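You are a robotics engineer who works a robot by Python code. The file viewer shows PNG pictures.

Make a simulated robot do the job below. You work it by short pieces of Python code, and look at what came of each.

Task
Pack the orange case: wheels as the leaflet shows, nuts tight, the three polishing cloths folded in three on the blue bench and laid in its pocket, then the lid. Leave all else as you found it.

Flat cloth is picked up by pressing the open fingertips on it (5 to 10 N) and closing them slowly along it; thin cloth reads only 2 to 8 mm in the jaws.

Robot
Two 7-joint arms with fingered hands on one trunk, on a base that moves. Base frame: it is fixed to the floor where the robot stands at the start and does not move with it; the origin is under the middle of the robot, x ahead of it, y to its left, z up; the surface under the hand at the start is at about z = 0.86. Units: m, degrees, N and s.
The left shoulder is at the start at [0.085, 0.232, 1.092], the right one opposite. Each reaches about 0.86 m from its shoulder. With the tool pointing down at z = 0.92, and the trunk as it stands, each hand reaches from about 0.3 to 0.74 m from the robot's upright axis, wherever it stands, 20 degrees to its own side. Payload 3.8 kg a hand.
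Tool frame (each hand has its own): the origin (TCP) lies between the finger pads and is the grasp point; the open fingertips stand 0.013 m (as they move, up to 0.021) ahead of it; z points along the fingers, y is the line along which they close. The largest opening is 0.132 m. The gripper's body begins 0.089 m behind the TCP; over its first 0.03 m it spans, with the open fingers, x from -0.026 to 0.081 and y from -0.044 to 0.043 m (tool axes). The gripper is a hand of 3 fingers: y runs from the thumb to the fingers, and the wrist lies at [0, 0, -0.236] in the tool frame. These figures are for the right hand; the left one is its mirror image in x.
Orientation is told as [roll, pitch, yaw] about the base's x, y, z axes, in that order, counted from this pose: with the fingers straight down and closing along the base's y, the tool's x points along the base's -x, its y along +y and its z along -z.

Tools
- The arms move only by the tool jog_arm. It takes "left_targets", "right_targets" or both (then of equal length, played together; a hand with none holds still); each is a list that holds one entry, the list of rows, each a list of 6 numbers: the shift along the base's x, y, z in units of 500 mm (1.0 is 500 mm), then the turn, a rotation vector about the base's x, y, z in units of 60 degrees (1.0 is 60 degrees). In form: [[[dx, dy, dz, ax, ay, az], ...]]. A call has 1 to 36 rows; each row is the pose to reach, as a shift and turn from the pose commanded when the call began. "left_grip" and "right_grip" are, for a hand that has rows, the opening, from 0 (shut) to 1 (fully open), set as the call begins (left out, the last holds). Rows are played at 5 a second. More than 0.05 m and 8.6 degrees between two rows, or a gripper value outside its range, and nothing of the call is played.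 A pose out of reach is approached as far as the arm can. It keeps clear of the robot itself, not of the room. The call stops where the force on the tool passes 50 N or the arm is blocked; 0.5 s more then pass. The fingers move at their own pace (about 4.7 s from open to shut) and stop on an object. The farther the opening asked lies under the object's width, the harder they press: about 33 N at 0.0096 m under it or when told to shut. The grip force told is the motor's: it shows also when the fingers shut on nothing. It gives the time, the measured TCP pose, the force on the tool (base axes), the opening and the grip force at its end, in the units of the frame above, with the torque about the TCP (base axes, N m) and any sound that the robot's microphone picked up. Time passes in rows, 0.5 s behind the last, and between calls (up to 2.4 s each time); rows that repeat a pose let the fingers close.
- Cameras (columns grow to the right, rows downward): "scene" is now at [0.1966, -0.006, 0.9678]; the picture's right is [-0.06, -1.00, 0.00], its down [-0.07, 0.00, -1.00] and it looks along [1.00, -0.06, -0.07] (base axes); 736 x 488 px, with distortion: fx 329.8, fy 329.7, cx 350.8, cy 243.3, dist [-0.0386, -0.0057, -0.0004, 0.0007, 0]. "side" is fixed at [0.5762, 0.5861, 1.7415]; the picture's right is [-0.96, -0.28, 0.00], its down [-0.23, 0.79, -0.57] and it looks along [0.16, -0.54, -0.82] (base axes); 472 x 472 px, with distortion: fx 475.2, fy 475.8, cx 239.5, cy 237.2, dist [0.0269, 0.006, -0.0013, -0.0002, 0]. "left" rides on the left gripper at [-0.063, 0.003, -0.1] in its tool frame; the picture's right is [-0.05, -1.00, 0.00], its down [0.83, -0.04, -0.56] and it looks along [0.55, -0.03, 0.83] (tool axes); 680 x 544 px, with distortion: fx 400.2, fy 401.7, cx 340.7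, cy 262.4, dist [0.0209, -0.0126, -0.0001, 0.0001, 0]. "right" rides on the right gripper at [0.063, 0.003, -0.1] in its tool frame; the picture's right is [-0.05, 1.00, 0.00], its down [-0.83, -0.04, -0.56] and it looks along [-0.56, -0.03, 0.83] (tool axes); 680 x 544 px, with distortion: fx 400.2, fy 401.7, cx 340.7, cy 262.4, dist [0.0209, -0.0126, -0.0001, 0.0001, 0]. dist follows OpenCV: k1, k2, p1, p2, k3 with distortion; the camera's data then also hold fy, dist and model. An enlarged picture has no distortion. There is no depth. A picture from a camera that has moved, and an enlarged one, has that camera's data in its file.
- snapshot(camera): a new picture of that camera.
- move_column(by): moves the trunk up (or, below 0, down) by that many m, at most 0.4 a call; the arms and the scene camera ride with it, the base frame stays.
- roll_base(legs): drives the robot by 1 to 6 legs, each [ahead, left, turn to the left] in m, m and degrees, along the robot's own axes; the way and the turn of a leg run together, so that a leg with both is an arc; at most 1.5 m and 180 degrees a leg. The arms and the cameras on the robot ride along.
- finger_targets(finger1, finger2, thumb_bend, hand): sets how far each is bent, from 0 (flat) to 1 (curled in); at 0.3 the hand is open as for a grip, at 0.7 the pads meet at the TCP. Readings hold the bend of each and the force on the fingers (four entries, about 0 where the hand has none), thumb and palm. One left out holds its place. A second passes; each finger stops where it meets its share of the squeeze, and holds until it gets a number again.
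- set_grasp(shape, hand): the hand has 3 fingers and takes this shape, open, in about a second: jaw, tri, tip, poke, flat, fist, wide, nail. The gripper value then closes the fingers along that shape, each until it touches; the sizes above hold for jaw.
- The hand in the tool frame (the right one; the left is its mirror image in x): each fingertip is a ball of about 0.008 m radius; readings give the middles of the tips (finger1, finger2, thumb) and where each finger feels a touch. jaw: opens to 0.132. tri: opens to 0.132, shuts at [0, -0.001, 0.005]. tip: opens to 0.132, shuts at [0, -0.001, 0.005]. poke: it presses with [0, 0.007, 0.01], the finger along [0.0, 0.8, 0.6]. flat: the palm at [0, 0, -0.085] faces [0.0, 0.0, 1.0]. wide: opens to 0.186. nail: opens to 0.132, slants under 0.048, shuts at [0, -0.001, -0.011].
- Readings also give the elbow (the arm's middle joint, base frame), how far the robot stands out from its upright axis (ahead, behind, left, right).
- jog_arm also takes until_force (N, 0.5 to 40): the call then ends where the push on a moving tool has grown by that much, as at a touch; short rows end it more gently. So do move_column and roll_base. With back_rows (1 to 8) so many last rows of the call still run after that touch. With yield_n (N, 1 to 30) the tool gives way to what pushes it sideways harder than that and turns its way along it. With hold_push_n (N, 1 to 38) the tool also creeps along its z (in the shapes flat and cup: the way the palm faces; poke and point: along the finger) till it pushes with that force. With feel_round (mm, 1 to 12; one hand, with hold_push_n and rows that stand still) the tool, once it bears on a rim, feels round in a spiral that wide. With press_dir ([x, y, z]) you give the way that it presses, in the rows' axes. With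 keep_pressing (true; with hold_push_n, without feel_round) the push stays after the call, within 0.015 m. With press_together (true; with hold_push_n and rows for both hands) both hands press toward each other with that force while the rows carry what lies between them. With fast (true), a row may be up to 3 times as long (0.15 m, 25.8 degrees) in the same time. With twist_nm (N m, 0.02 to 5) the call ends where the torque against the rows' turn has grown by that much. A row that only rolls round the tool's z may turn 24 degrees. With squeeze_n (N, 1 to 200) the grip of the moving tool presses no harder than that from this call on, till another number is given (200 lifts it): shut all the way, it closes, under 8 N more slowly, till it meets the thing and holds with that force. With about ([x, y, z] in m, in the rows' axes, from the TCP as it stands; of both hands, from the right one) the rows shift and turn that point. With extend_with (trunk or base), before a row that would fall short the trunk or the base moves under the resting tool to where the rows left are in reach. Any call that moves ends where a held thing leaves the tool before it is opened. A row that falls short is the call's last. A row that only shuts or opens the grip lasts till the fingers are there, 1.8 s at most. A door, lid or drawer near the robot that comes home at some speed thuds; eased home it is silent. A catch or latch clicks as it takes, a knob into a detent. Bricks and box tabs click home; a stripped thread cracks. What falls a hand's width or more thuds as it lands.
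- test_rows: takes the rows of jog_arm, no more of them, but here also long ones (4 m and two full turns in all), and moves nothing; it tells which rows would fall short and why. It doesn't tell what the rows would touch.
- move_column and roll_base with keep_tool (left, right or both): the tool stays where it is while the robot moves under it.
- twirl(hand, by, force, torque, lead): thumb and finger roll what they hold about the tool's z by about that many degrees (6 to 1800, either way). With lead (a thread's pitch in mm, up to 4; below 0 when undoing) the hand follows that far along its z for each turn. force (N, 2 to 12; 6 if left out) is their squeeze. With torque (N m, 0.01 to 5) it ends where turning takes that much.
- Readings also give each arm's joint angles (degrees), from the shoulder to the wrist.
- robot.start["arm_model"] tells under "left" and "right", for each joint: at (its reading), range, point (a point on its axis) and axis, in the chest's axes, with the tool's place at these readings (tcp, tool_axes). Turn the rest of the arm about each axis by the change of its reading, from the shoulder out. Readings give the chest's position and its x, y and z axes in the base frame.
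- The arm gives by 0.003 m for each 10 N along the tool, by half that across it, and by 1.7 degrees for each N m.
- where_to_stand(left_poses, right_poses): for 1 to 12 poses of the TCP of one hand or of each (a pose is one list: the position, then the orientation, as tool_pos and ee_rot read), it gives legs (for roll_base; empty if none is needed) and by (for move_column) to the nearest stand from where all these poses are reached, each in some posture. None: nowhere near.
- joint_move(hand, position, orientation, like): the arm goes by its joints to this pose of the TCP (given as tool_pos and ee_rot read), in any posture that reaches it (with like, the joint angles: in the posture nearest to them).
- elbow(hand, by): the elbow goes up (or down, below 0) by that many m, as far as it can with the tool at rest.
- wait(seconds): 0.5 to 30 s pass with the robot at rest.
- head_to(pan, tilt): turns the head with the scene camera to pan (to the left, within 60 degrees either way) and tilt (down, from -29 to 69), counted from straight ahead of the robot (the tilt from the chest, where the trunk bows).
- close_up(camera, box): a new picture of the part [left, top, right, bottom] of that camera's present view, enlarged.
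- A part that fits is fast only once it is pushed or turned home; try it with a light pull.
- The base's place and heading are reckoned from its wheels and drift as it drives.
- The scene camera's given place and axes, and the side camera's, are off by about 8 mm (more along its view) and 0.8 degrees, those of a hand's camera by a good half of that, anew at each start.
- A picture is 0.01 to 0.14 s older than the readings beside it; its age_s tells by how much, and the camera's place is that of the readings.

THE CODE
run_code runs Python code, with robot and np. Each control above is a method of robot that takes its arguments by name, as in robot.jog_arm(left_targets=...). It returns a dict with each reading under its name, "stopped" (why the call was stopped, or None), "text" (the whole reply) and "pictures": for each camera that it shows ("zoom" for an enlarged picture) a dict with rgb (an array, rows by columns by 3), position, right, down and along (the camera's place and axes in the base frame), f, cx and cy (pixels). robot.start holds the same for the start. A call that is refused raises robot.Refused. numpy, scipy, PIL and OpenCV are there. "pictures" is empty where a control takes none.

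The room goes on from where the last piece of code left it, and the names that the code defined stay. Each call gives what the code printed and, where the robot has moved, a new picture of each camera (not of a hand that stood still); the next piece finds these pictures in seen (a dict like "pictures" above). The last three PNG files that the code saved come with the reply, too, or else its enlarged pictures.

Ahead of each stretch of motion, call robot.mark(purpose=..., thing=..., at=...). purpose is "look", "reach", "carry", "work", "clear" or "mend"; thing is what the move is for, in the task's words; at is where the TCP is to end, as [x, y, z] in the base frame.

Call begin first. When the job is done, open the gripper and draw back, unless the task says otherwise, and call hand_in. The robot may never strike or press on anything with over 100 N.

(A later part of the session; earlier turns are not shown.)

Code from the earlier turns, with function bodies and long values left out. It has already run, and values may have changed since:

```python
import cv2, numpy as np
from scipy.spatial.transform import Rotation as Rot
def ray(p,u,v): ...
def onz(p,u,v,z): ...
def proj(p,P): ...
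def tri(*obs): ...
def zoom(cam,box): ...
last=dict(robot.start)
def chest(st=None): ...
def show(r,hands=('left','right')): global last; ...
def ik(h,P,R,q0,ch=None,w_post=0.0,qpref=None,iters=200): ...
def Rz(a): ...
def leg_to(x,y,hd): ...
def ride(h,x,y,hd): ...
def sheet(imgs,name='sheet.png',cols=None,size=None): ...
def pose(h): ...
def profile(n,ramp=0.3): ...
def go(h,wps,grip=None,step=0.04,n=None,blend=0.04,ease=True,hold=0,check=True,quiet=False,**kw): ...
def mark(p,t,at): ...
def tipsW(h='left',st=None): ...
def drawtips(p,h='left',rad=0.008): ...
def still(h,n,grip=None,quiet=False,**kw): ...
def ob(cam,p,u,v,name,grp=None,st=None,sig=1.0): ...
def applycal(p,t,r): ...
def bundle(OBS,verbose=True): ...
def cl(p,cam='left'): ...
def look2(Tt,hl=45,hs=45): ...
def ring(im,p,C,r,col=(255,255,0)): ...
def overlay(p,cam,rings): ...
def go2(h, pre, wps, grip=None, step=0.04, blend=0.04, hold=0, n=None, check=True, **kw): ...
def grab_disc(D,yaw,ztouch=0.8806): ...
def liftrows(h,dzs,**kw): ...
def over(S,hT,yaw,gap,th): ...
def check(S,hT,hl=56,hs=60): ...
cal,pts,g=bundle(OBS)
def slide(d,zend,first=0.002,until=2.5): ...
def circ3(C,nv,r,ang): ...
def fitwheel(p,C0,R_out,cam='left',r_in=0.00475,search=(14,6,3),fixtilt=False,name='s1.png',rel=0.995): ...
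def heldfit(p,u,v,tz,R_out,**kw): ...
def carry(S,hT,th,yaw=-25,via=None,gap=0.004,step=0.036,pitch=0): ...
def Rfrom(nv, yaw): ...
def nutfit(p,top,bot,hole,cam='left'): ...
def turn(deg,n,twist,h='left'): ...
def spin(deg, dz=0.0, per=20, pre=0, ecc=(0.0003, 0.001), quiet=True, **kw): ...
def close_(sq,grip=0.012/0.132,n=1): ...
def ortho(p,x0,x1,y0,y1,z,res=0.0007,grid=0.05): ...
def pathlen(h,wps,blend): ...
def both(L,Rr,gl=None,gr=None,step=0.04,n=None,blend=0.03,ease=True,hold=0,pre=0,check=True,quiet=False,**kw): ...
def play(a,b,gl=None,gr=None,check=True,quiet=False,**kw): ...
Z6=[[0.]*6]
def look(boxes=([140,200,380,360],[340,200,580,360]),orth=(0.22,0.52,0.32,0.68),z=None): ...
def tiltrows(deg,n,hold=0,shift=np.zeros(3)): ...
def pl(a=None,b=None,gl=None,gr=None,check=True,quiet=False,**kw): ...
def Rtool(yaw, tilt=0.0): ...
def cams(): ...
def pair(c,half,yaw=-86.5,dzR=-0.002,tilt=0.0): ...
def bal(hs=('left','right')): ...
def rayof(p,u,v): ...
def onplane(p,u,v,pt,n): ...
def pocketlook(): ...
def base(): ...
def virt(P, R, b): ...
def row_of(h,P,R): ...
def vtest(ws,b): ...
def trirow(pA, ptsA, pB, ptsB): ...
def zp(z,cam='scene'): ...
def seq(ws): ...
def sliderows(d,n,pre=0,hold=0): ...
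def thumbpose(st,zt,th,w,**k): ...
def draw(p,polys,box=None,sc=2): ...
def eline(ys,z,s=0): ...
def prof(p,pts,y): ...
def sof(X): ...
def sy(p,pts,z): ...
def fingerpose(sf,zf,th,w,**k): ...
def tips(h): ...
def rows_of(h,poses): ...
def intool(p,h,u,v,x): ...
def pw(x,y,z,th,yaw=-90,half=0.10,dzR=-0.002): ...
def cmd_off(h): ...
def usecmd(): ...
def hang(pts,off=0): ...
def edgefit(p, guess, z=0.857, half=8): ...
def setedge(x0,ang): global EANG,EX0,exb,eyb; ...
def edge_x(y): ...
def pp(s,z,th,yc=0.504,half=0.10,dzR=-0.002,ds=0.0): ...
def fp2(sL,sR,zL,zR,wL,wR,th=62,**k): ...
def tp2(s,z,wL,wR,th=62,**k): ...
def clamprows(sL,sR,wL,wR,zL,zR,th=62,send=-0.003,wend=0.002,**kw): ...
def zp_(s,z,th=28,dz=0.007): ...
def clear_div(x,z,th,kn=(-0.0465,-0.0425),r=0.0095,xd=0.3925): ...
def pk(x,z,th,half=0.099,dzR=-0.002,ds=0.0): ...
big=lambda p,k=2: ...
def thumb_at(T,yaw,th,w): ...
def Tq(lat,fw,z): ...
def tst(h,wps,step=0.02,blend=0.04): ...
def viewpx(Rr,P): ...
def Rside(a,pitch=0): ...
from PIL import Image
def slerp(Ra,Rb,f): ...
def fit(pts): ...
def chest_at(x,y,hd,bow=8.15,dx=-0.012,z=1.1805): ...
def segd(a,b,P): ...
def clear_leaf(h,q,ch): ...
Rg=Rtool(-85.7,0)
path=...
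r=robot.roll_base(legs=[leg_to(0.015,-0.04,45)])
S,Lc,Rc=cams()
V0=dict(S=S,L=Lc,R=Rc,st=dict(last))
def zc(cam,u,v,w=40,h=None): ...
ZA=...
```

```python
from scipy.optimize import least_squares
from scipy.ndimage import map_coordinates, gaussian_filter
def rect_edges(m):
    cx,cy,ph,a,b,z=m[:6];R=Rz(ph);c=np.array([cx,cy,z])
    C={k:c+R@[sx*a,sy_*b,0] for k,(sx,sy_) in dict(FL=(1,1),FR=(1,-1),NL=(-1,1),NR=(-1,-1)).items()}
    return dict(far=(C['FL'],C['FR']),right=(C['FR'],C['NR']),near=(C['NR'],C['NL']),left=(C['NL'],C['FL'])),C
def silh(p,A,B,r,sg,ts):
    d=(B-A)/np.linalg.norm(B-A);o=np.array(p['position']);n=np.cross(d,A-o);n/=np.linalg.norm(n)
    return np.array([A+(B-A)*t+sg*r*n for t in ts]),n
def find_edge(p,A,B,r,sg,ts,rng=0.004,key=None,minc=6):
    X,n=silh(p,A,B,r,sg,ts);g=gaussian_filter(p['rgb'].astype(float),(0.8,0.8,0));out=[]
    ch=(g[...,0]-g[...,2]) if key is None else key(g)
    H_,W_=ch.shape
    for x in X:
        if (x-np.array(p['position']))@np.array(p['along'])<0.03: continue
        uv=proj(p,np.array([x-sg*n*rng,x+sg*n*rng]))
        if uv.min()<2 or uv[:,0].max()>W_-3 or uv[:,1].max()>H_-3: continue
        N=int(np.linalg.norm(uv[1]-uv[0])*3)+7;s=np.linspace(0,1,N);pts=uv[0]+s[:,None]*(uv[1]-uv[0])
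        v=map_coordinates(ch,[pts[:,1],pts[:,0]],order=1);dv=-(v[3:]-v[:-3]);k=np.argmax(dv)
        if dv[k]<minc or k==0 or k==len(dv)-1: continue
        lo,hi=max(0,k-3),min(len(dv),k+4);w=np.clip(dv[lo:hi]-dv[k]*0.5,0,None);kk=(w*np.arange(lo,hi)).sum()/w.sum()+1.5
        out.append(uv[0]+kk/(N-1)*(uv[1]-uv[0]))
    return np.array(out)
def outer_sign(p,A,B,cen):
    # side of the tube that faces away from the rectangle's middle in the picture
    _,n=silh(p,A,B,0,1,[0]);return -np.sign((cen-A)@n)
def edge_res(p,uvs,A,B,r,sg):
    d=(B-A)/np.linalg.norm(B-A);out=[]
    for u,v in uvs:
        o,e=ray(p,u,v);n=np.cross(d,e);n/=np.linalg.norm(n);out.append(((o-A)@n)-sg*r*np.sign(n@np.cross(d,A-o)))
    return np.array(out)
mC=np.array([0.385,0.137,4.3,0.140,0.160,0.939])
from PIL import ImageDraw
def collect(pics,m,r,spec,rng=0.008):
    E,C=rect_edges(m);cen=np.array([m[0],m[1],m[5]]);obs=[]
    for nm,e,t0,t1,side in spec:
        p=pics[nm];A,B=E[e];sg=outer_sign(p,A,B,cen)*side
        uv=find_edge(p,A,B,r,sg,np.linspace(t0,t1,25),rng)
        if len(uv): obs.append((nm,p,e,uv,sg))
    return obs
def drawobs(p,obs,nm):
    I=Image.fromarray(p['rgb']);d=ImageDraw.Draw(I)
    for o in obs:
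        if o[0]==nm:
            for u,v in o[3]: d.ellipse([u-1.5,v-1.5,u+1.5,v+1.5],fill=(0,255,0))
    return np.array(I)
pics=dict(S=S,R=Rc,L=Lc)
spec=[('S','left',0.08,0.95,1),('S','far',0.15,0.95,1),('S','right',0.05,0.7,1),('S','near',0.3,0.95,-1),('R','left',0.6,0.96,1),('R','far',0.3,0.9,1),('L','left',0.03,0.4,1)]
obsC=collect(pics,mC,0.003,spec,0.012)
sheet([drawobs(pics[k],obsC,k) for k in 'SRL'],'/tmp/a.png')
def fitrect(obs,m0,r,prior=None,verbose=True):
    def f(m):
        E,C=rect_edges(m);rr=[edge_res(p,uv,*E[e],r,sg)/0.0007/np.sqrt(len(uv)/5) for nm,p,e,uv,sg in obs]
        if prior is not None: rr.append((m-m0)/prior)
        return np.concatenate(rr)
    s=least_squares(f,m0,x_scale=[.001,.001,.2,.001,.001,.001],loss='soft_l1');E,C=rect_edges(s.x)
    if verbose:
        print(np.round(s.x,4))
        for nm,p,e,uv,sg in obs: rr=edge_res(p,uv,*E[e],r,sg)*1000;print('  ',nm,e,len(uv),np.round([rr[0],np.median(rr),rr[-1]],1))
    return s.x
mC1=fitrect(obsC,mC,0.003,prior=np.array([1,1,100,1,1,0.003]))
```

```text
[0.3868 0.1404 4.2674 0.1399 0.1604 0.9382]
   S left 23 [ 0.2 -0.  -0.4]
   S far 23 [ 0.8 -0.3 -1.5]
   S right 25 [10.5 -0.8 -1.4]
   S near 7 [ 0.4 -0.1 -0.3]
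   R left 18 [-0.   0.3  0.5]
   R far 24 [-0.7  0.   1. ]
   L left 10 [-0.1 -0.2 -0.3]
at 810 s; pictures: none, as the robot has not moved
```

View /tmp/a.png

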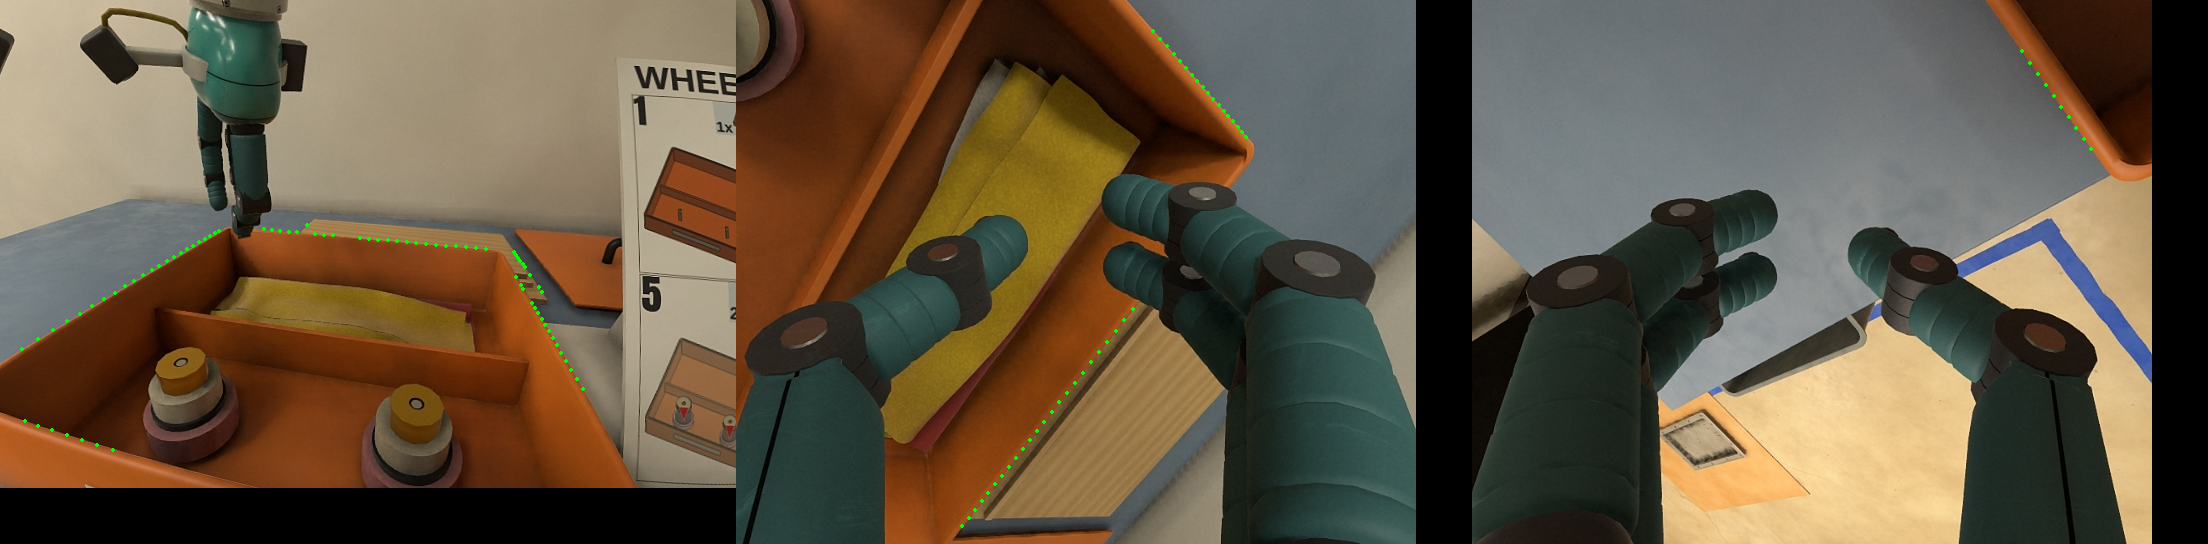

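```python
def find_edge(p,A,B,r,sg,ts,rng=0.004,key=None,minc=6):
    X,n=silh(p,A,B,r,sg,ts);g=gaussian_filter(p['rgb'].astype(float),(0.8,0.8,0));out=[]
    ch=(g[...,0]-1.4*g[...,1]) if key is None else key(g)
    H_,W_=ch.shape
    for x in X:
        if (x-np.array(p['position']))@np.array(p['along'])<0.03: continue
        uv=proj(p,np.array([x-sg*n*rng,x+sg*n*rng]))
        if uv.min()<2 or uv[:,0].max()>W_-3 or uv[:,1].max()>H_-3: continue
        N=int(np.linalg.norm(uv[1]-uv[0])*3)+7;s=np.linspace(0,1,N);pts=uv[0]+s[:,None]*(uv[1]-uv[0])
        v=map_coordinates(ch,[pts[:,1],pts[:,0]],order=1);dv=-(v[3:]-v[:-3]);k=np.argmax(dv)
        if dv[k]<minc or k==0 or k==len(dv)-1: continue
        lo,hi=max(0,k-3),min(len(dv),k+4);w=np.clip(dv[lo:hi]-dv[k]*0.5,0,None);kk=(w*np.arange(lo,hi)).sum()/w.sum()+1.5
        out.append(uv[0]+kk/(N-1)*(uv[1]-uv[0]))
    return np.array(out)
spec=[('S','left',0.08,0.95,1),('S','far',0.15,0.95,1),('S','right',0.05,0.9,1),('S','near',0.3,0.95,-1),('R','left',0.6,0.96,1),('R','far',0.3,0.9,1),('L','left',0.03,0.4,1)]
obsC=collect(pics,mC1,0.003,spec,0.005)
mC2=fitrect(obsC,mC1,0.003,prior=np.array([1,1,100,1,1,0.003]))
print('leaflet top-left',onz(S,617,59,1.119),'lid NL',onz(S,576,305,0.868),'lid FL',onz(S,515,229,0.868),'handle foot',onz(S,607,262,0.868))
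print(tri((S,515,230),(Rc,374,532)))
SD0=robot.snapshot(camera='side')['pictures']['side']
for nm,(u,v) in dict(FR=(233,99),NR=(337,113),NL=(323,207),FL=(202,188),hL=(269,166),caseFL=(309,396),caseFR=(334,231)).items(): print(nm,np.round(onz(SD0,u,v,0.941 if 'case' in nm else 0.868),4))
print(rect_edges(mC2)[1])
```

```text
[0.387  0.1407 4.2904 0.1405 0.1602 0.9376]
   S left 23 [ 0.5 -0.1 -0.5]
   S far 25 [ 0.9 -0.  -1.2]
   S right 24 [ 1.  -0.1 -0.9]
   S near 12 [ 0.5  0.  -0.5]
   R left 20 [0.  0.2 0.5]
   R far 25 [-0.7  0.   1.1]
   L left 14 [ 0.  -0.2 -0.4]
leaflet top-left [ 0.4875 -0.0573  1.119 ] lid NL [ 0.5725 -0.1158  0.868 ] lid FL [ 0.8623 -0.0998  0.868 ] handle foot [ 0.7307 -0.2136  0.868 ]
(array([ 0.8884, -0.1058,  0.8556]), [0.0024, 0.0024])
FR [ 0.8927 -0.4277  0.868 ]
NR [ 0.6065 -0.4518  0.868 ]
NL [ 0.5824 -0.1244  0.868 ]
FL [ 0.8713 -0.0997  0.868 ]
hL [ 0.7349 -0.2138  0.868 ]
caseFL [0.5303 0.3334 0.941 ]
caseFR [ 0.5485 -0.0097  0.941 ]
{'FL': array([0.5151, 0.3109, 0.9376]), 'FR': array([ 0.5391, -0.0085,  0.9376]), 'NL': array([0.2349, 0.2899, 0.9376]), 'NR': array([ 0.2589, -0.0295,  0.9376])}
at 810 s; pictures: none, as the robot has not moved
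```

```python
Rg=Rtool(-85.6,0)
wps=[(np.array([0.62,0.10,1.005]),Rtool(-64,-10)),(np.array([0.715,-0.07,1.005]),Rtool(-78,-3)),(np.array([0.734,-0.262,0.975]),Rg)]
mark('reach','lid of the orange case (handle)',wps[-1][0])
r=go('right',wps,grip=0.05/0.132,step=0.04,blend=0.05,hold=1)
print(clear_leaf('right',last['right_joint angles'],chest()))
```

```text
t 814.8 stopped: None
right pos [0.7345, -0.2628, 0.9743] rot [-0.2, 0.2, -85.5] F [0.2, 0.3, 0.1] T [-0.03, 0.02, -0.01] gap 0.05 gf 0.1
   q [75.2, 105.1, -86.3, 71.9, 112.5, -76.8, 21.4] elb [0.4611, -0.3669, 1.269] ff [0.0, 0.1, 0.0, 0.1, 0.0, 0.1] tips [[0.0114, 0.0327, 0.0047], [-0.0119, 0.0336, 0.0049], [0.0006, -0.034, 0.0034]]
base [0.0153, -0.0364, 45.2] chest [0.0067, -0.0463, 1.1801] [0.6988, 0.7006, -0.1441] travel [-0.478, 0.004]
  >> right joints allow a turn about the tool's z of: [150.0, -190.0]
(np.float64(0.08508463038290419), array([ 0.4608, -0.3667,  1.2686]), array([ 0.2047, -0.1854,  1.1887]))
at 815 s; pictures: scene, right, side
```

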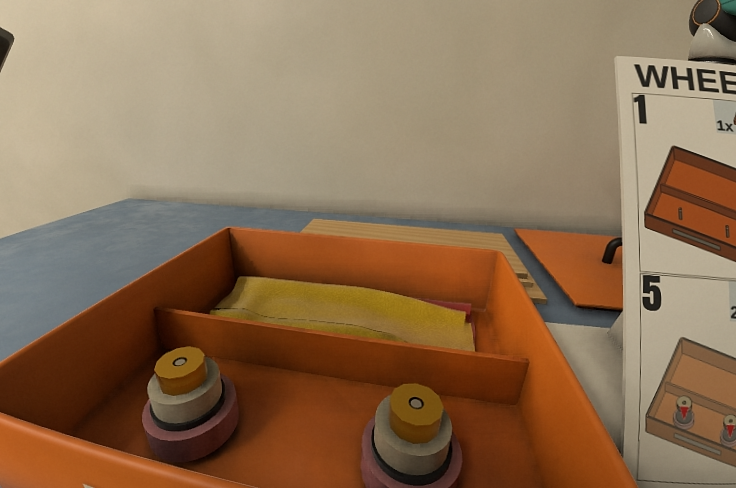

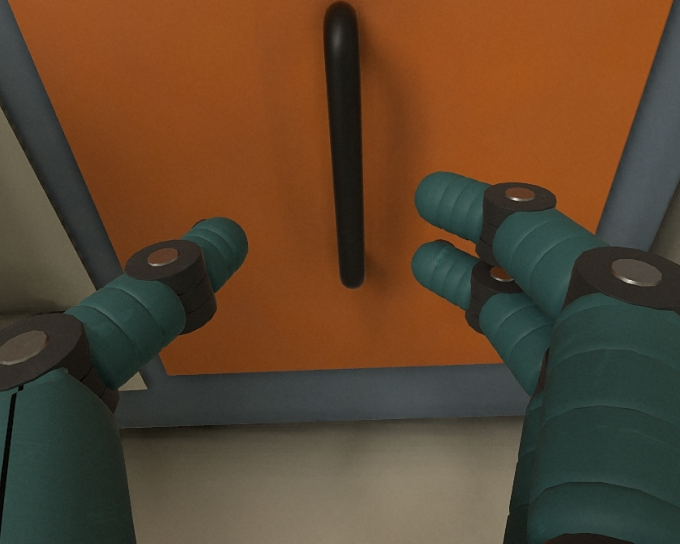

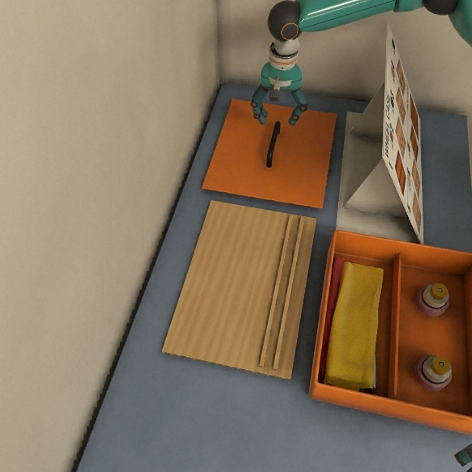

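```python
S,Lc,Rc=cams(); V1=dict(S=S,L=Lc,R=Rc,st=dict(last))
pics1=dict(S=S,R=Rc,R0=V0['R'])
mL=np.array([0.729,-0.270,4.4,0.1425,0.162,0.865])
spec=[('R','near',0.05,0.9,1),('R','far',0.1,0.9,1),('R','right',0.1,0.95,1),('S','left',0.03,0.97,1),('S','far',0.02,0.3,1)]
obsL=collect(pics1,mL,0.0015,spec,0.012)
sheet([drawobs(pics1[k],obsL,k) for k in 'SR'],'/tmp/a.png')
mL1=fitrect(obsL,mL,0.0015,prior=np.array([1,1,100,0.01,0.01,0.01]))
zh=zc('scene',605,255,40);Image.fromarray(zh['rgb']).save('/tmp/b.png')
zr=zc('right',345,140,170);Image.fromarray(zr['rgb']).save('/tmp/c.png')
```

```text
[ 0.7407 -0.2726  4.3306  0.1452  0.1641  0.8638]
   R near 10 [-1.   0.1  0.2]
   R far 11 [-0.2  0.  -1.3]
   R right 25 [-0.8  0.1  0.7]
   S left 25 [ 1.4  0.  -0.9]
   S far 25 [ 1.6  0.1 -0.9]
at 815 s; pictures: a.png, b.png, c.png
```

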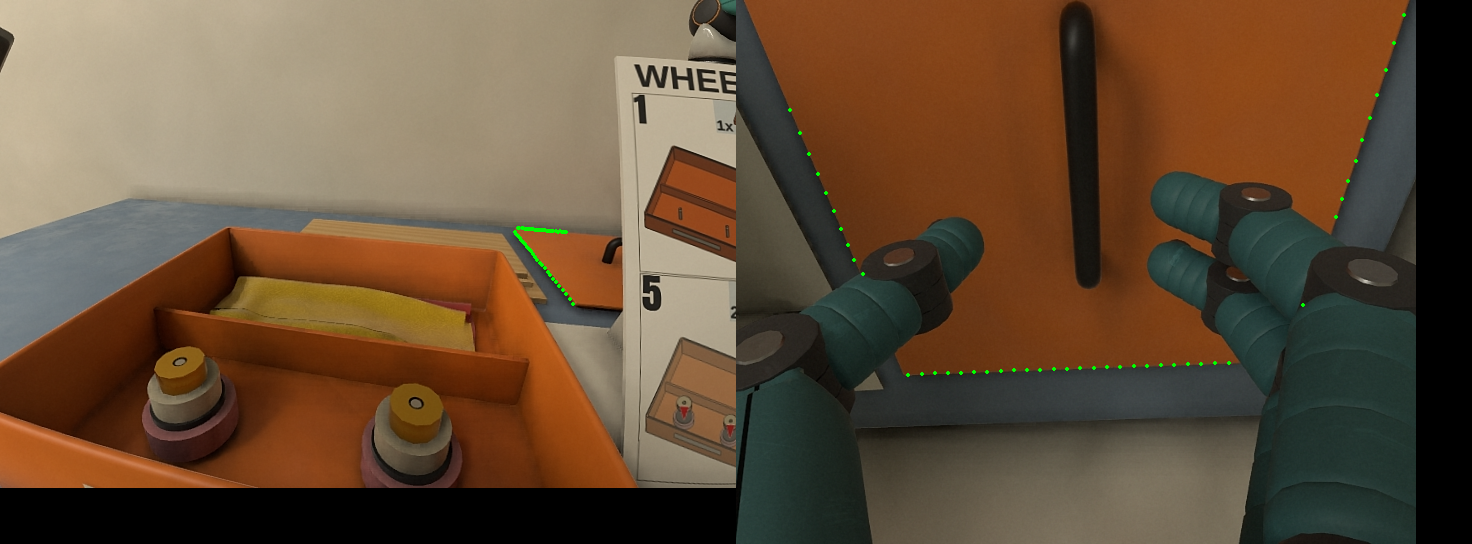

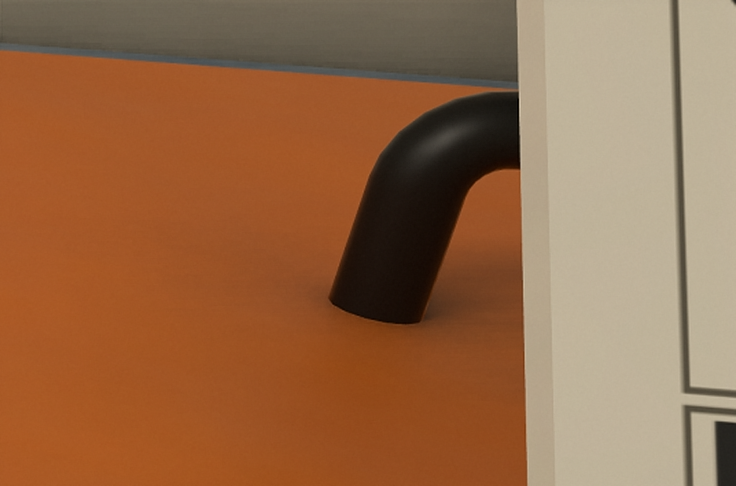

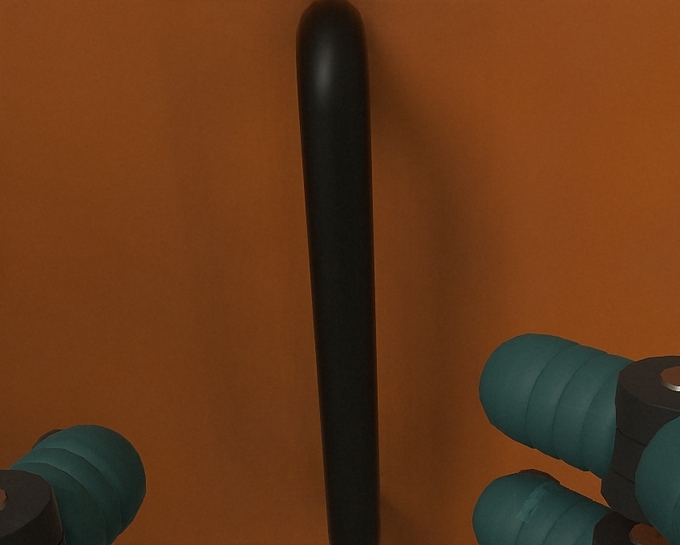

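```python
exl=Rz(4.33)@[1,0,0];eyl=Rz(4.33)@[0,1,0];cL=np.array([0.7407,-0.2726,0.865])
for nm,(u,v) in dict(top=(515,92),bot=(515,170),footL=(330,298),footR=(422,318)).items(): X=onplane(zh,u,v,cL,exl);print(nm,np.round(X,4),round((X-cL)@eyl,4))
for zz in (0.890,0.895):
    print(zz,[np.round([(onz(Rc,u,v,zz)-cL)@exl,(onz(Rc,u,v,zz)-cL)@eyl],4).tolist() for u,v in [(325,60),(360,60),(335,220),(363,220),(352,288),(341,2)]])
print([np.round([(onz(Rc,u,v,0.865)-cL)@exl,(onz(Rc,u,v,0.865)-cL)@eyl],4).tolist() for u,v in [(341,2)]])
print('stand corner',onz(Rc,147,389,0.859),onz(Rc,0,108,0.859))
```

```text
top [ 0.7372 -0.2264  0.908 ] 0.0463
bot [ 0.7375 -0.2306  0.8934] 0.0421
footL [ 0.7358 -0.2082  0.8658] 0.0646
footR [ 0.737  -0.2241  0.8634] 0.0486
0.89 [[-0.0072, 0.0499], [0.0074, 0.0492], [-0.0072, -0.0248], [0.0074, -0.0255], [0.0002, -0.0695], [0.0005, 0.0696]]
0.895 [[-0.0069, 0.0505], [0.0073, 0.0498], [-0.007, -0.0222], [0.0072, -0.0228], [0.0003, -0.0657], [0.0005, 0.0697]]
[[0.0003, 0.0693]]
stand corner [ 0.5838 -0.4741  0.859 ] [ 0.5606 -0.2546  0.859 ]
at 815 s; pictures: none, as the robot has not moved
```

```python
Rg=Rtool(-85.67,0);PG=np.array([0.7407,-0.2712,0.902])
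mark('reach','lid of the orange case (handle)',PG)
r=go('right',[(PG+[0,0,0.03],Rg),(PG,Rg)],grip=0.032/0.132,step=0.018,blend=0.02,hold=1)
print(clear_leaf('right',last['right_joint angles'],chest()))
```

```text
t 816.5 stopped: None
right pos [0.7406, -0.271, 0.9024] rot [0.3, -0.2, -85.7] F [0.3, 0.3, 0.1] T [-0.04, 0.04, -0.01] gap 0.033 gf 0.1
   q [72.1, 100.5, -95.3, 69.4, 116.6, -65.2, 18.8] elb [0.4738, -0.3543, 1.2502] ff [0.0, 0.0, 0.0, 0.1, 0.0, 0.0] tips [[0.0116, 0.0246, 0.0048], [-0.0124, 0.0241, 0.0048], [-0.0002, -0.0245, 0.0041]]
base [0.0153, -0.0364, 45.2] chest [0.0064, -0.0467, 1.1804] [0.699, 0.7008, -0.1422] travel [-0.478, 0.004]
  >> right joints allow a turn about the tool's z of: [150.0, -190.0]
(np.float64(0.05340504219279443), array([ 0.4745, -0.3537,  1.25  ]), array([ 0.2043, -0.1863,  1.1881]))
at 817 s; pictures: scene, right, side
```

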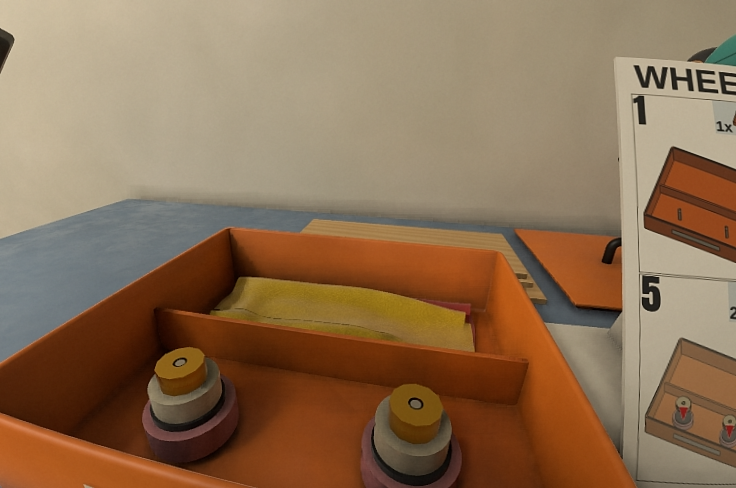

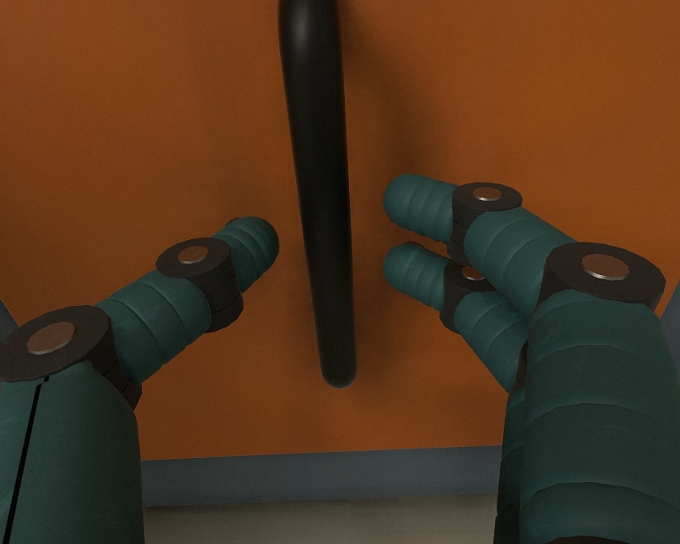

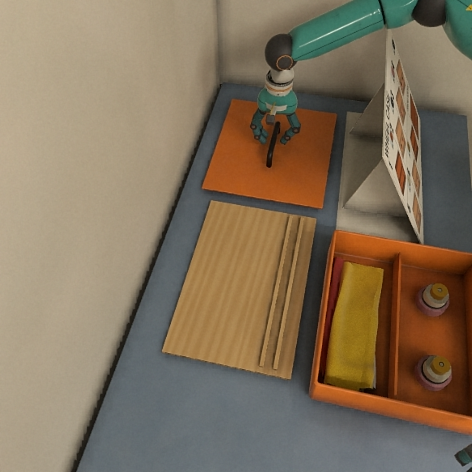

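```python
S,Lc,Rc=cams(); V2=dict(S=S,L=Lc,R=Rc,st=dict(last))
def barwidth(p,v):
    g=p['rgb'].astype(float)[v-1:v+2].mean(0);ch=g[:,0]-g[:,2];row=ch[260:385];thr=(np.median(ch[262:270])+row.min())/2*0.9
    i=np.where(row<thr)[0];seg=np.split(i,np.where(np.diff(i)>1)[0]+1);s=max(seg,key=len);a,b=s[0],s[-1]
    ua=a-(thr-row[a])/(row[a-1]-row[a]);ub=b+(thr-row[b])/(row[b+1]-row[b]);return 260+ua,260+ub
P,R=pose('right')
def barobs(p,vs):
    return [(p,v,barwidth(p,v)) for v in vs]
ob_=barobs(V1['R'],[70,110,150,190])+barobs(V2['R'],[60,110,150,300])
def fb(x):
    A=np.array([x[0],-0.272,x[1]]);B=A+Rz(x[2])@[0,1,0];rr=[]
    for p,v,(ua,ub) in ob_:
        for u,s in ((ua,-1),(ub,1)):
            o,e=ray(p,u,v);n=np.cross(B-A,e);n/=np.linalg.norm(n);n*=np.sign(n[0]);rr.append(((o-A)@n-s*x[3])*1000)
    return np.array(rr)
s=least_squares(fb,[0.74,0.90,4.3,0.007],x_scale=[.001,.001,.3,.001]);print(s.x,np.round(s.fun,2))
print('bar in tool',R.T@(np.array([s.x[0],-0.272,s.x[1]])-P))
print('right end',tri((V1['R'],352,288),(V2['R'],339,388)))
pics2=dict(S=S,R=V1['R'],R2=Rc)
spec=[('R','near',0.05,0.9,1),('R','far',0.1,0.9,1),('R','right',0.1,0.95,1),('R2','right',0.2,0.85,1),('R2','near',0.05,0.6,1),('R2','far',0.4,0.9,1)]
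obsL=collect(pics2,mL1,0.0015,spec,0.005)
mL2=fitrect(obsL,mL1,0.0015,prior=np.array([1,1,100,0.01,0.001,0.01]))
```

```text
[0.741  0.9145 4.6171 0.0062] [-0.1   0.36 -0.07  0.16 -0.01  0.14 -0.11  0.17  0.06 -0.13  0.06 -0.3
  0.08 -0.23  0.09 -0.16]
bar in tool [-0.0011  0.0003 -0.0121]
right end (array([ 0.7449, -0.329 ,  0.9069]), [0.0004, 0.0004])
[ 0.7402 -0.2688  4.5786  0.143   0.1641  0.8672]
   R near 13 [-0.2 -0.2 -0.3]
   R far 9 [-0.1  0.2  0.5]
   R right 24 [-0.6 -0.   0.1]
   R2 right 25 [-0.4  0.1  0.3]
   R2 near 1 [0.2 0.2 0.2]
   R2 far 1 [-0.4 -0.4 -0.4]
at 817 s; pictures: none, as the robot has not moved
```

```python
zb=zc('right',325,190,110);Image.fromarray(zb['rgb']).save('/tmp/a.png')
def bw(p,v,u0,u1):
    g=p['rgb'].astype(float)[v-2:v+3].mean(0);ch=(g[:,0]-g[:,2]);d=np.diff(ch[u0:u1]);a=np.argmin(d);b=np.argmax(d)
    f=lambda k,s:(lambda w:(w*np.arange(k-3,k+4)).sum()/w.sum())(np.clip(s*d[k-3:k+4],0,None))
    return u0+f(a,-1)+0.5,u0+f(b,1)+0.5
for v in (30,100,170):
    ua,ub=bw(zb,v,180,450);o,e1=ray(zb,ua,v);_,e2=ray(zb,ub,v)
    n1=np.cross(eyl,e1);n1/=np.linalg.norm(n1);n2=np.cross(eyl,e2);n2/=np.linalg.norm(n2);ang=np.arccos(n1@n2)
    e=(e1+e2);e-=eyl*(e@eyl);e/=np.linalg.norm(e)
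    print(v,round(ua,1),round(ub,1),[np.round(o+e*r_/np.sin(ang/2),4)[[0,2]] for r_ in (0.0065,0.007)])
# diameter from the chest camera
g=zh['rgb'].astype(float)[:,510:516].mean(1);ch=g[:,0]-g[:,2];d=np.diff(ch);va=np.argmin(d[80:120])+80.5;vb=np.argmax(d[150:190])+150.5
o,e1=ray(zh,513,va);_,e2=ray(zh,513,vb);n1=np.cross(eyl,e1);n1/=np.linalg.norm(n1);n2=np.cross(eyl,e2);n2/=np.linalg.norm(n2)
X=onplane(zh,513,(va+vb)/2,cL,exl);dd=(X-o)-eyl*((X-o)@eyl);print(va,vb,'diam',np.arccos(n1@n2)*np.linalg.norm(dd),X)
```

```text
30 222.9 402.0 [array([0.7355, 0.9099]), array([0.7351, 0.9027])]
100 231.9 405.6 [array([0.7356, 0.9099]), array([0.7351, 0.9027])]
170 240.8 409.0 [array([0.7356, 0.9099]), array([0.7351, 0.9027])]
90.5 168.5 diam 0.013898110351833262 [ 0.7373 -0.2281  0.9009]
at 817 s; pictures: a.png
```

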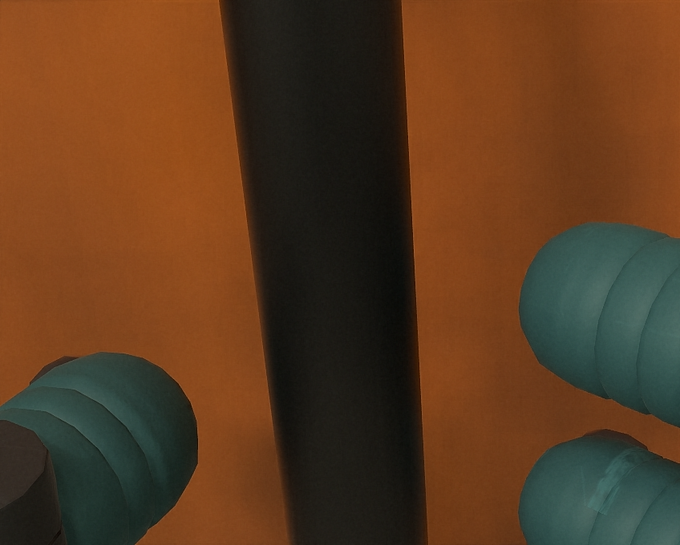

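```python
mark('reach','lid of the orange case (handle)',PG)
r=pl(None,Z6*7,gr=0,squeeze_n=32)
```

```text
t 820.1 stopped: None
right pos [0.7398, -0.2704, 0.9028] rot [0.3, -0.2, -85.6] F [0.2, 0.4, -0.1] T [-0.06, 0.02, -0.01] gap 0.0112 gf 32.0
   q [72.2, 100.7, -95.2, 69.8, 116.4, -65.3, 19.1] elb [0.4738, -0.354, 1.251] ff [13.1, 13.0, 0.0, 0.1, 27.3, 0.0] tips [[0.0114, 0.0118, 0.0045], [-0.0116, 0.0107, 0.0032], [-0.0004, -0.0112, 0.003]]
base [0.0153, -0.0364, 45.2] chest [0.0068, -0.0468, 1.1803] [0.699, 0.7008, -0.1425] travel [-0.478, 0.004]
  >> right_touch: [[0.0122, 0.0072, 0.0019], [-0.0113, 0.0072, 0.0019], [-0.0002, -0.0059, 0.0007]]
  >> right joints allow a turn about the tool's z of: [150.0, -190.0]
at 820 s; pictures: scene, right, side
```

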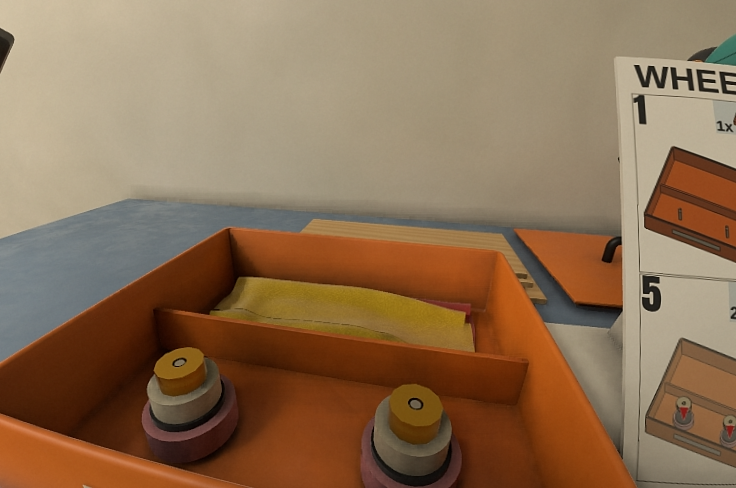

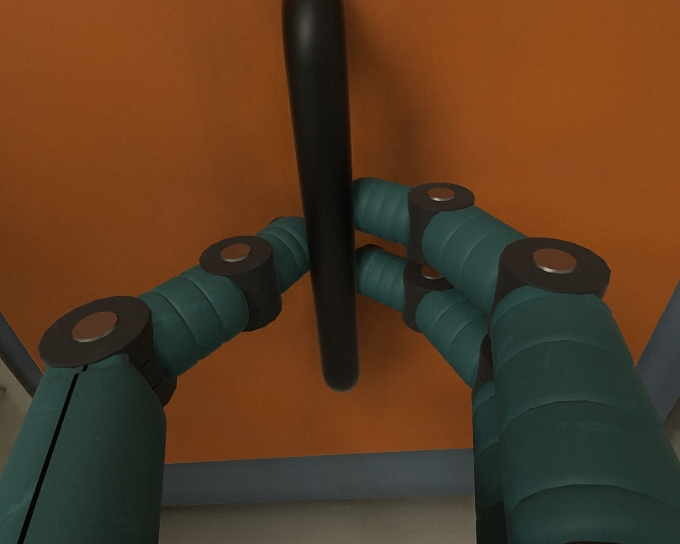

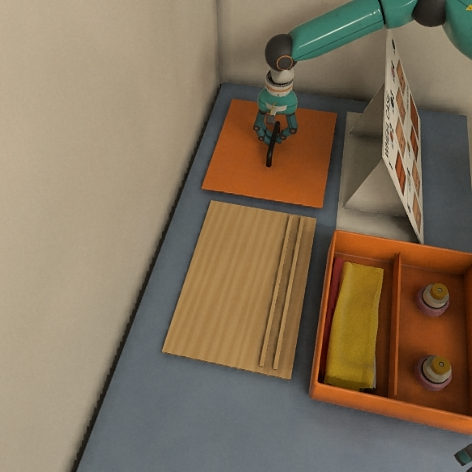

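```python
P,R=pose('right')
mark('carry','lid of the orange case',PG+[0,0.005,0.07])
r=go('right',[(PG+[0,0.0,0.035],Rg),(PG+[0,0.005,0.07],Rg)],step=0.016,hold=2)
```

```text
t 822.4 stopped: None
right pos [0.7419, -0.2665, 0.9724] rot [-0.3, 0.1, -85.6] F [0.4, 0.3, -4.5] T [-0.03, 0.04, -0.01] gap 0.0112 gf 31.4
   q [77.7, 103.8, -89.7, 69.0, 113.2, -76.7, 19.7] elb [0.4648, -0.3621, 1.267] ff [13.1, 13.2, 0.0, 0.1, 27.1, 0.1] tips [[0.0114, 0.0118, 0.0045], [-0.0116, 0.0107, 0.0032], [-0.0004, -0.0112, 0.003]]
base [0.0153, -0.0364, 45.2] chest [0.0068, -0.0468, 1.1803] [0.6989, 0.7008, -0.1426] travel [-0.478, 0.004]
  >> right_touch: [[0.0123, 0.0072, 0.002], [-0.0115, 0.0071, 0.0015], [0.0004, -0.0053, 0.0011]]
  >> right joints allow a turn about the tool's z of: [150.0, -190.0]
at 822 s; pictures: scene, right, side
```

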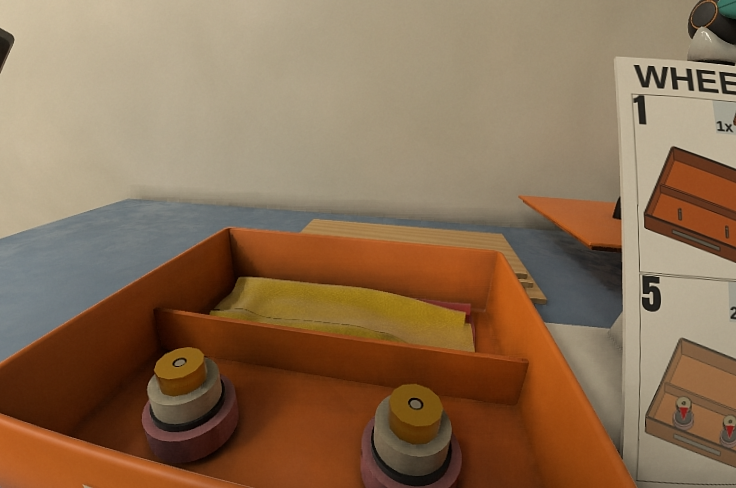

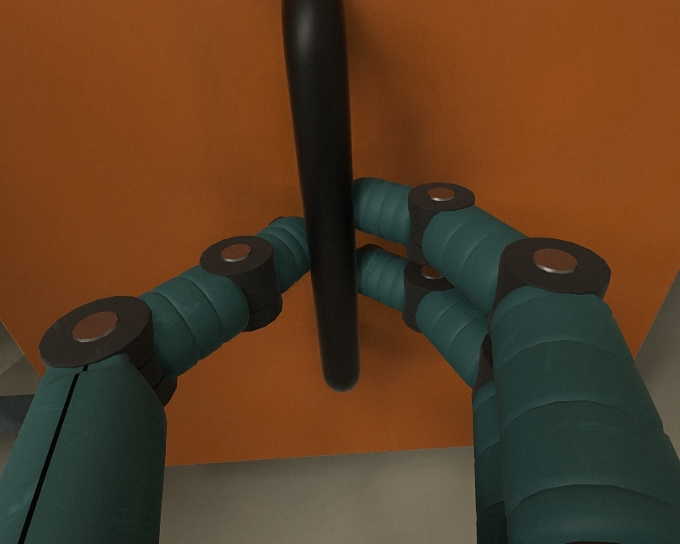

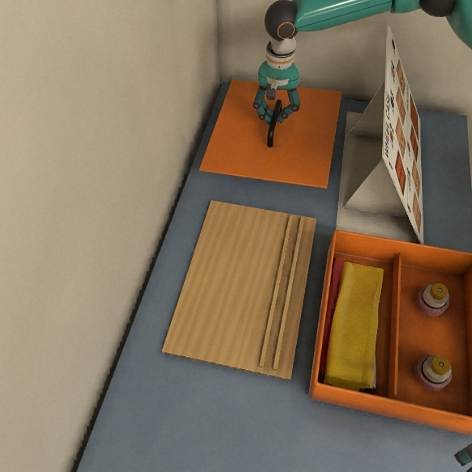

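```python
wps=[(np.array([0.733,-0.17,1.012]),Rg),(np.array([0.715,0.05,1.018]),Rg),(np.array([0.64,0.160,1.018]),Rg),(np.array([0.387,0.141,1.010]),Rg)]
mark('carry','lid of the orange case',wps[-1][0])
r=go('right',wps,step=0.036,blend=0.05,hold=3)
```

```text
t 828.3 stopped: None
right pos [0.3867, 0.1407, 1.0101] rot [0.0, -0.1, -85.9] F [0.4, 0.3, -4.3] T [-0.03, 0.05, -0.01] gap 0.0112 gf 31.7
   q [103.6, 62.1, -83.2, 116.9, 103.1, -81.4, 116.2] elb [0.5101, -0.1292, 1.2841] ff [13.8, 13.5, 0.1, 0.0, 26.5, 0.0] tips [[0.0119, 0.0109, 0.0038], [-0.0116, 0.0107, 0.0032], [0.0, -0.0124, 0.0037]]
base [0.0153, -0.0364, 45.2] chest [0.0064, -0.047, 1.1806] [0.6992, 0.701, -0.1401] travel [-0.478, 0.004]
  >> right_touch: [[0.012, 0.0073, 0.0019], [-0.0115, 0.0071, 0.0017], [0.0006, -0.0061, 0.0007]]
  >> right joints allow a turn about the tool's z of: [60.0, -290.0]
at 828 s; pictures: scene, right, side
```

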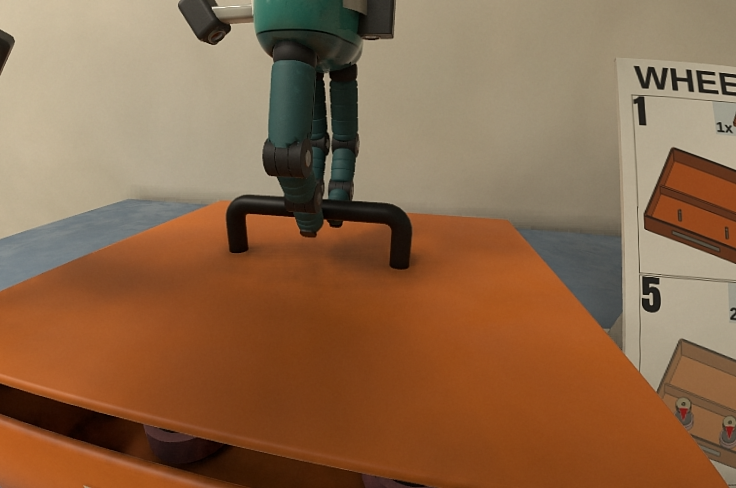

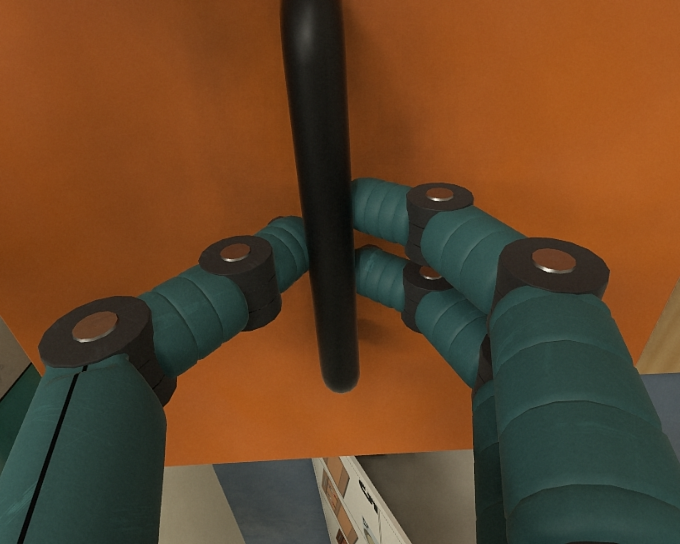

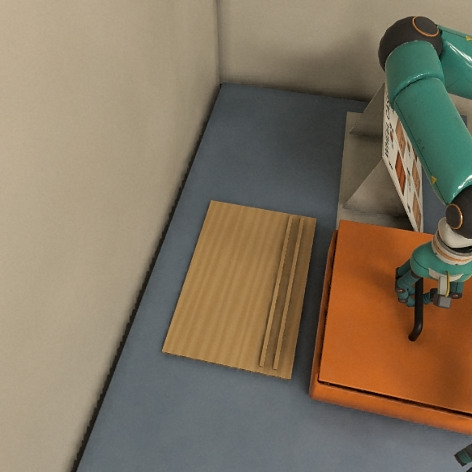

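```python
S,Lc,Rc=cams(); V3=dict(S=S,L=Lc,R=Rc,st=dict(last)); print(S['position'],V0['S']['position'])
Image.fromarray(Lc['rgb']).save('/tmp/b.png')
def rect_edges(m):
    cx,cy,ph,a,b,z=m[:6];R=Rz(ph)
    if len(m)>6: R=R@Rot.from_rotvec(np.radians([m[6],m[7],0])).as_matrix()
    c=np.array([cx,cy,z])
    C={k:c+R@[sx*a,sy_*b,0] for k,(sx,sy_) in dict(FL=(1,1),FR=(1,-1),NL=(-1,1),NR=(-1,-1)).items()}
    return dict(far=(C['FL'],C['FR']),right=(C['FR'],C['NR']),near=(C['NR'],C['NL']),left=(C['NL'],C['FL'])),C
def fitrect(obs,m0,r,prior=None,verbose=True):
    def f(m):
        E,C=rect_edges(m);rr=[edge_res(p,uv,*E[e],r,sg)/0.0007/np.sqrt(len(uv)/5) for nm,p,e,uv,sg in obs]
        if prior is not None: rr.append((m-m0)/prior)
        return np.concatenate(rr)
    s=least_squares(f,m0,x_scale=[.001,.001,.2,.001,.001,.001,.2,.2][:len(m0)],loss='soft_l1');E,C=rect_edges(s.x)
    if verbose:
        print(np.round(s.x,4),'sd',np.round(np.sqrt(np.diag(np.linalg.inv(s.jac.T@s.jac))),4))
        for nm,p,e,uv,sg in obs: rr=edge_res(p,uv,*E[e],r,sg)*1000;print('  ',nm,e,len(uv),np.round([rr[0],np.median(rr),rr[-1]],1))
    return s.x
pics3=dict(S=S,R=Rc,L=Lc)
mH=np.array([0.386,0.142,4.3,0.143,0.163,0.9735,0,0])
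spec=[('S','left',0.1,0.85,1),('S','far',0.65,0.97,1),('S','far',0.01,0.07,1),('S','right',0.03,0.9,1),('S','near',0.3,0.9,1),('R','right',0.25,0.85,1),('R','near',0.1,0.35,1),('R','far',0.65,0.9,1),('L','left',0.03,0.5,1)]
obsH=collect(pics3,mH,0.0015,spec,0.008)
mH1=fitrect(obsH,mH,0.0015,prior=np.array([1,1,100,0.002,0.002,0.01,10,10]))
obsH=collect(pics3,mH1,0.0015,spec,0.003)
mH1=fitrect(obsH,np.r_[mH1[:3],mH[3:5],mH1[5:]],0.0015,prior=np.array([1,1,100,0.002,0.002,0.01,10,10]))
sheet([drawobs(pics3[k],obsH,k) for k in 'SRL'],'/tmp/a.png')
```

```text
[0.1808 0.0643 1.0738] [0.18   0.0648 1.0734]
[0.3849 0.1413 4.0347 0.1434 0.1631 0.9762 0.0678 0.828 ] sd [0.0004 0.0004 0.1863 0.0004 0.0004 0.0002 0.0919 0.1031]
   S left 22 [ 0.5  0.  -0.5]
   S far 25 [ 6.1 -0.2 -0.3]
   S far 25 [-0.9 -0.3  4.5]
   S right 25 [ 0.2 -0.4 -1.2]
   S near 12 [ 0.5  0.1 -0.3]
   R right 25 [-0.5  0.8  1.9]
   R near 16 [2.6 0.2 0.1]
   R far 7 [-0.1  0.   0.1]
   L left 11 [ 0.1  0.  -0.2]
[0.3848 0.1414 4.0207 0.1434 0.163  0.9762 0.0256 0.9129] sd [0.0004 0.0004 0.1784 0.0004 0.0004 0.0002 0.0874 0.097 ]
   S left 22 [ 0.6  0.1 -0.1]
   S far 23 [ 0.4 -0.  -0.1]
   S far 20 [-0.6 -0.2  2.4]
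   S right 25 [ 0.5 -0.4 -1.3]
   S near 13 [ 0.9  0.1 -0.3]
   R right 25 [-0.5  0.7  1.7]
   R near 11 [ 0.9 -0.1 -0.1]
   R far 13 [-0.2  0.1  0.5]
   L left 13 [ 0.1 -0.1 -0.2]
at 828 s; pictures: b.png
```

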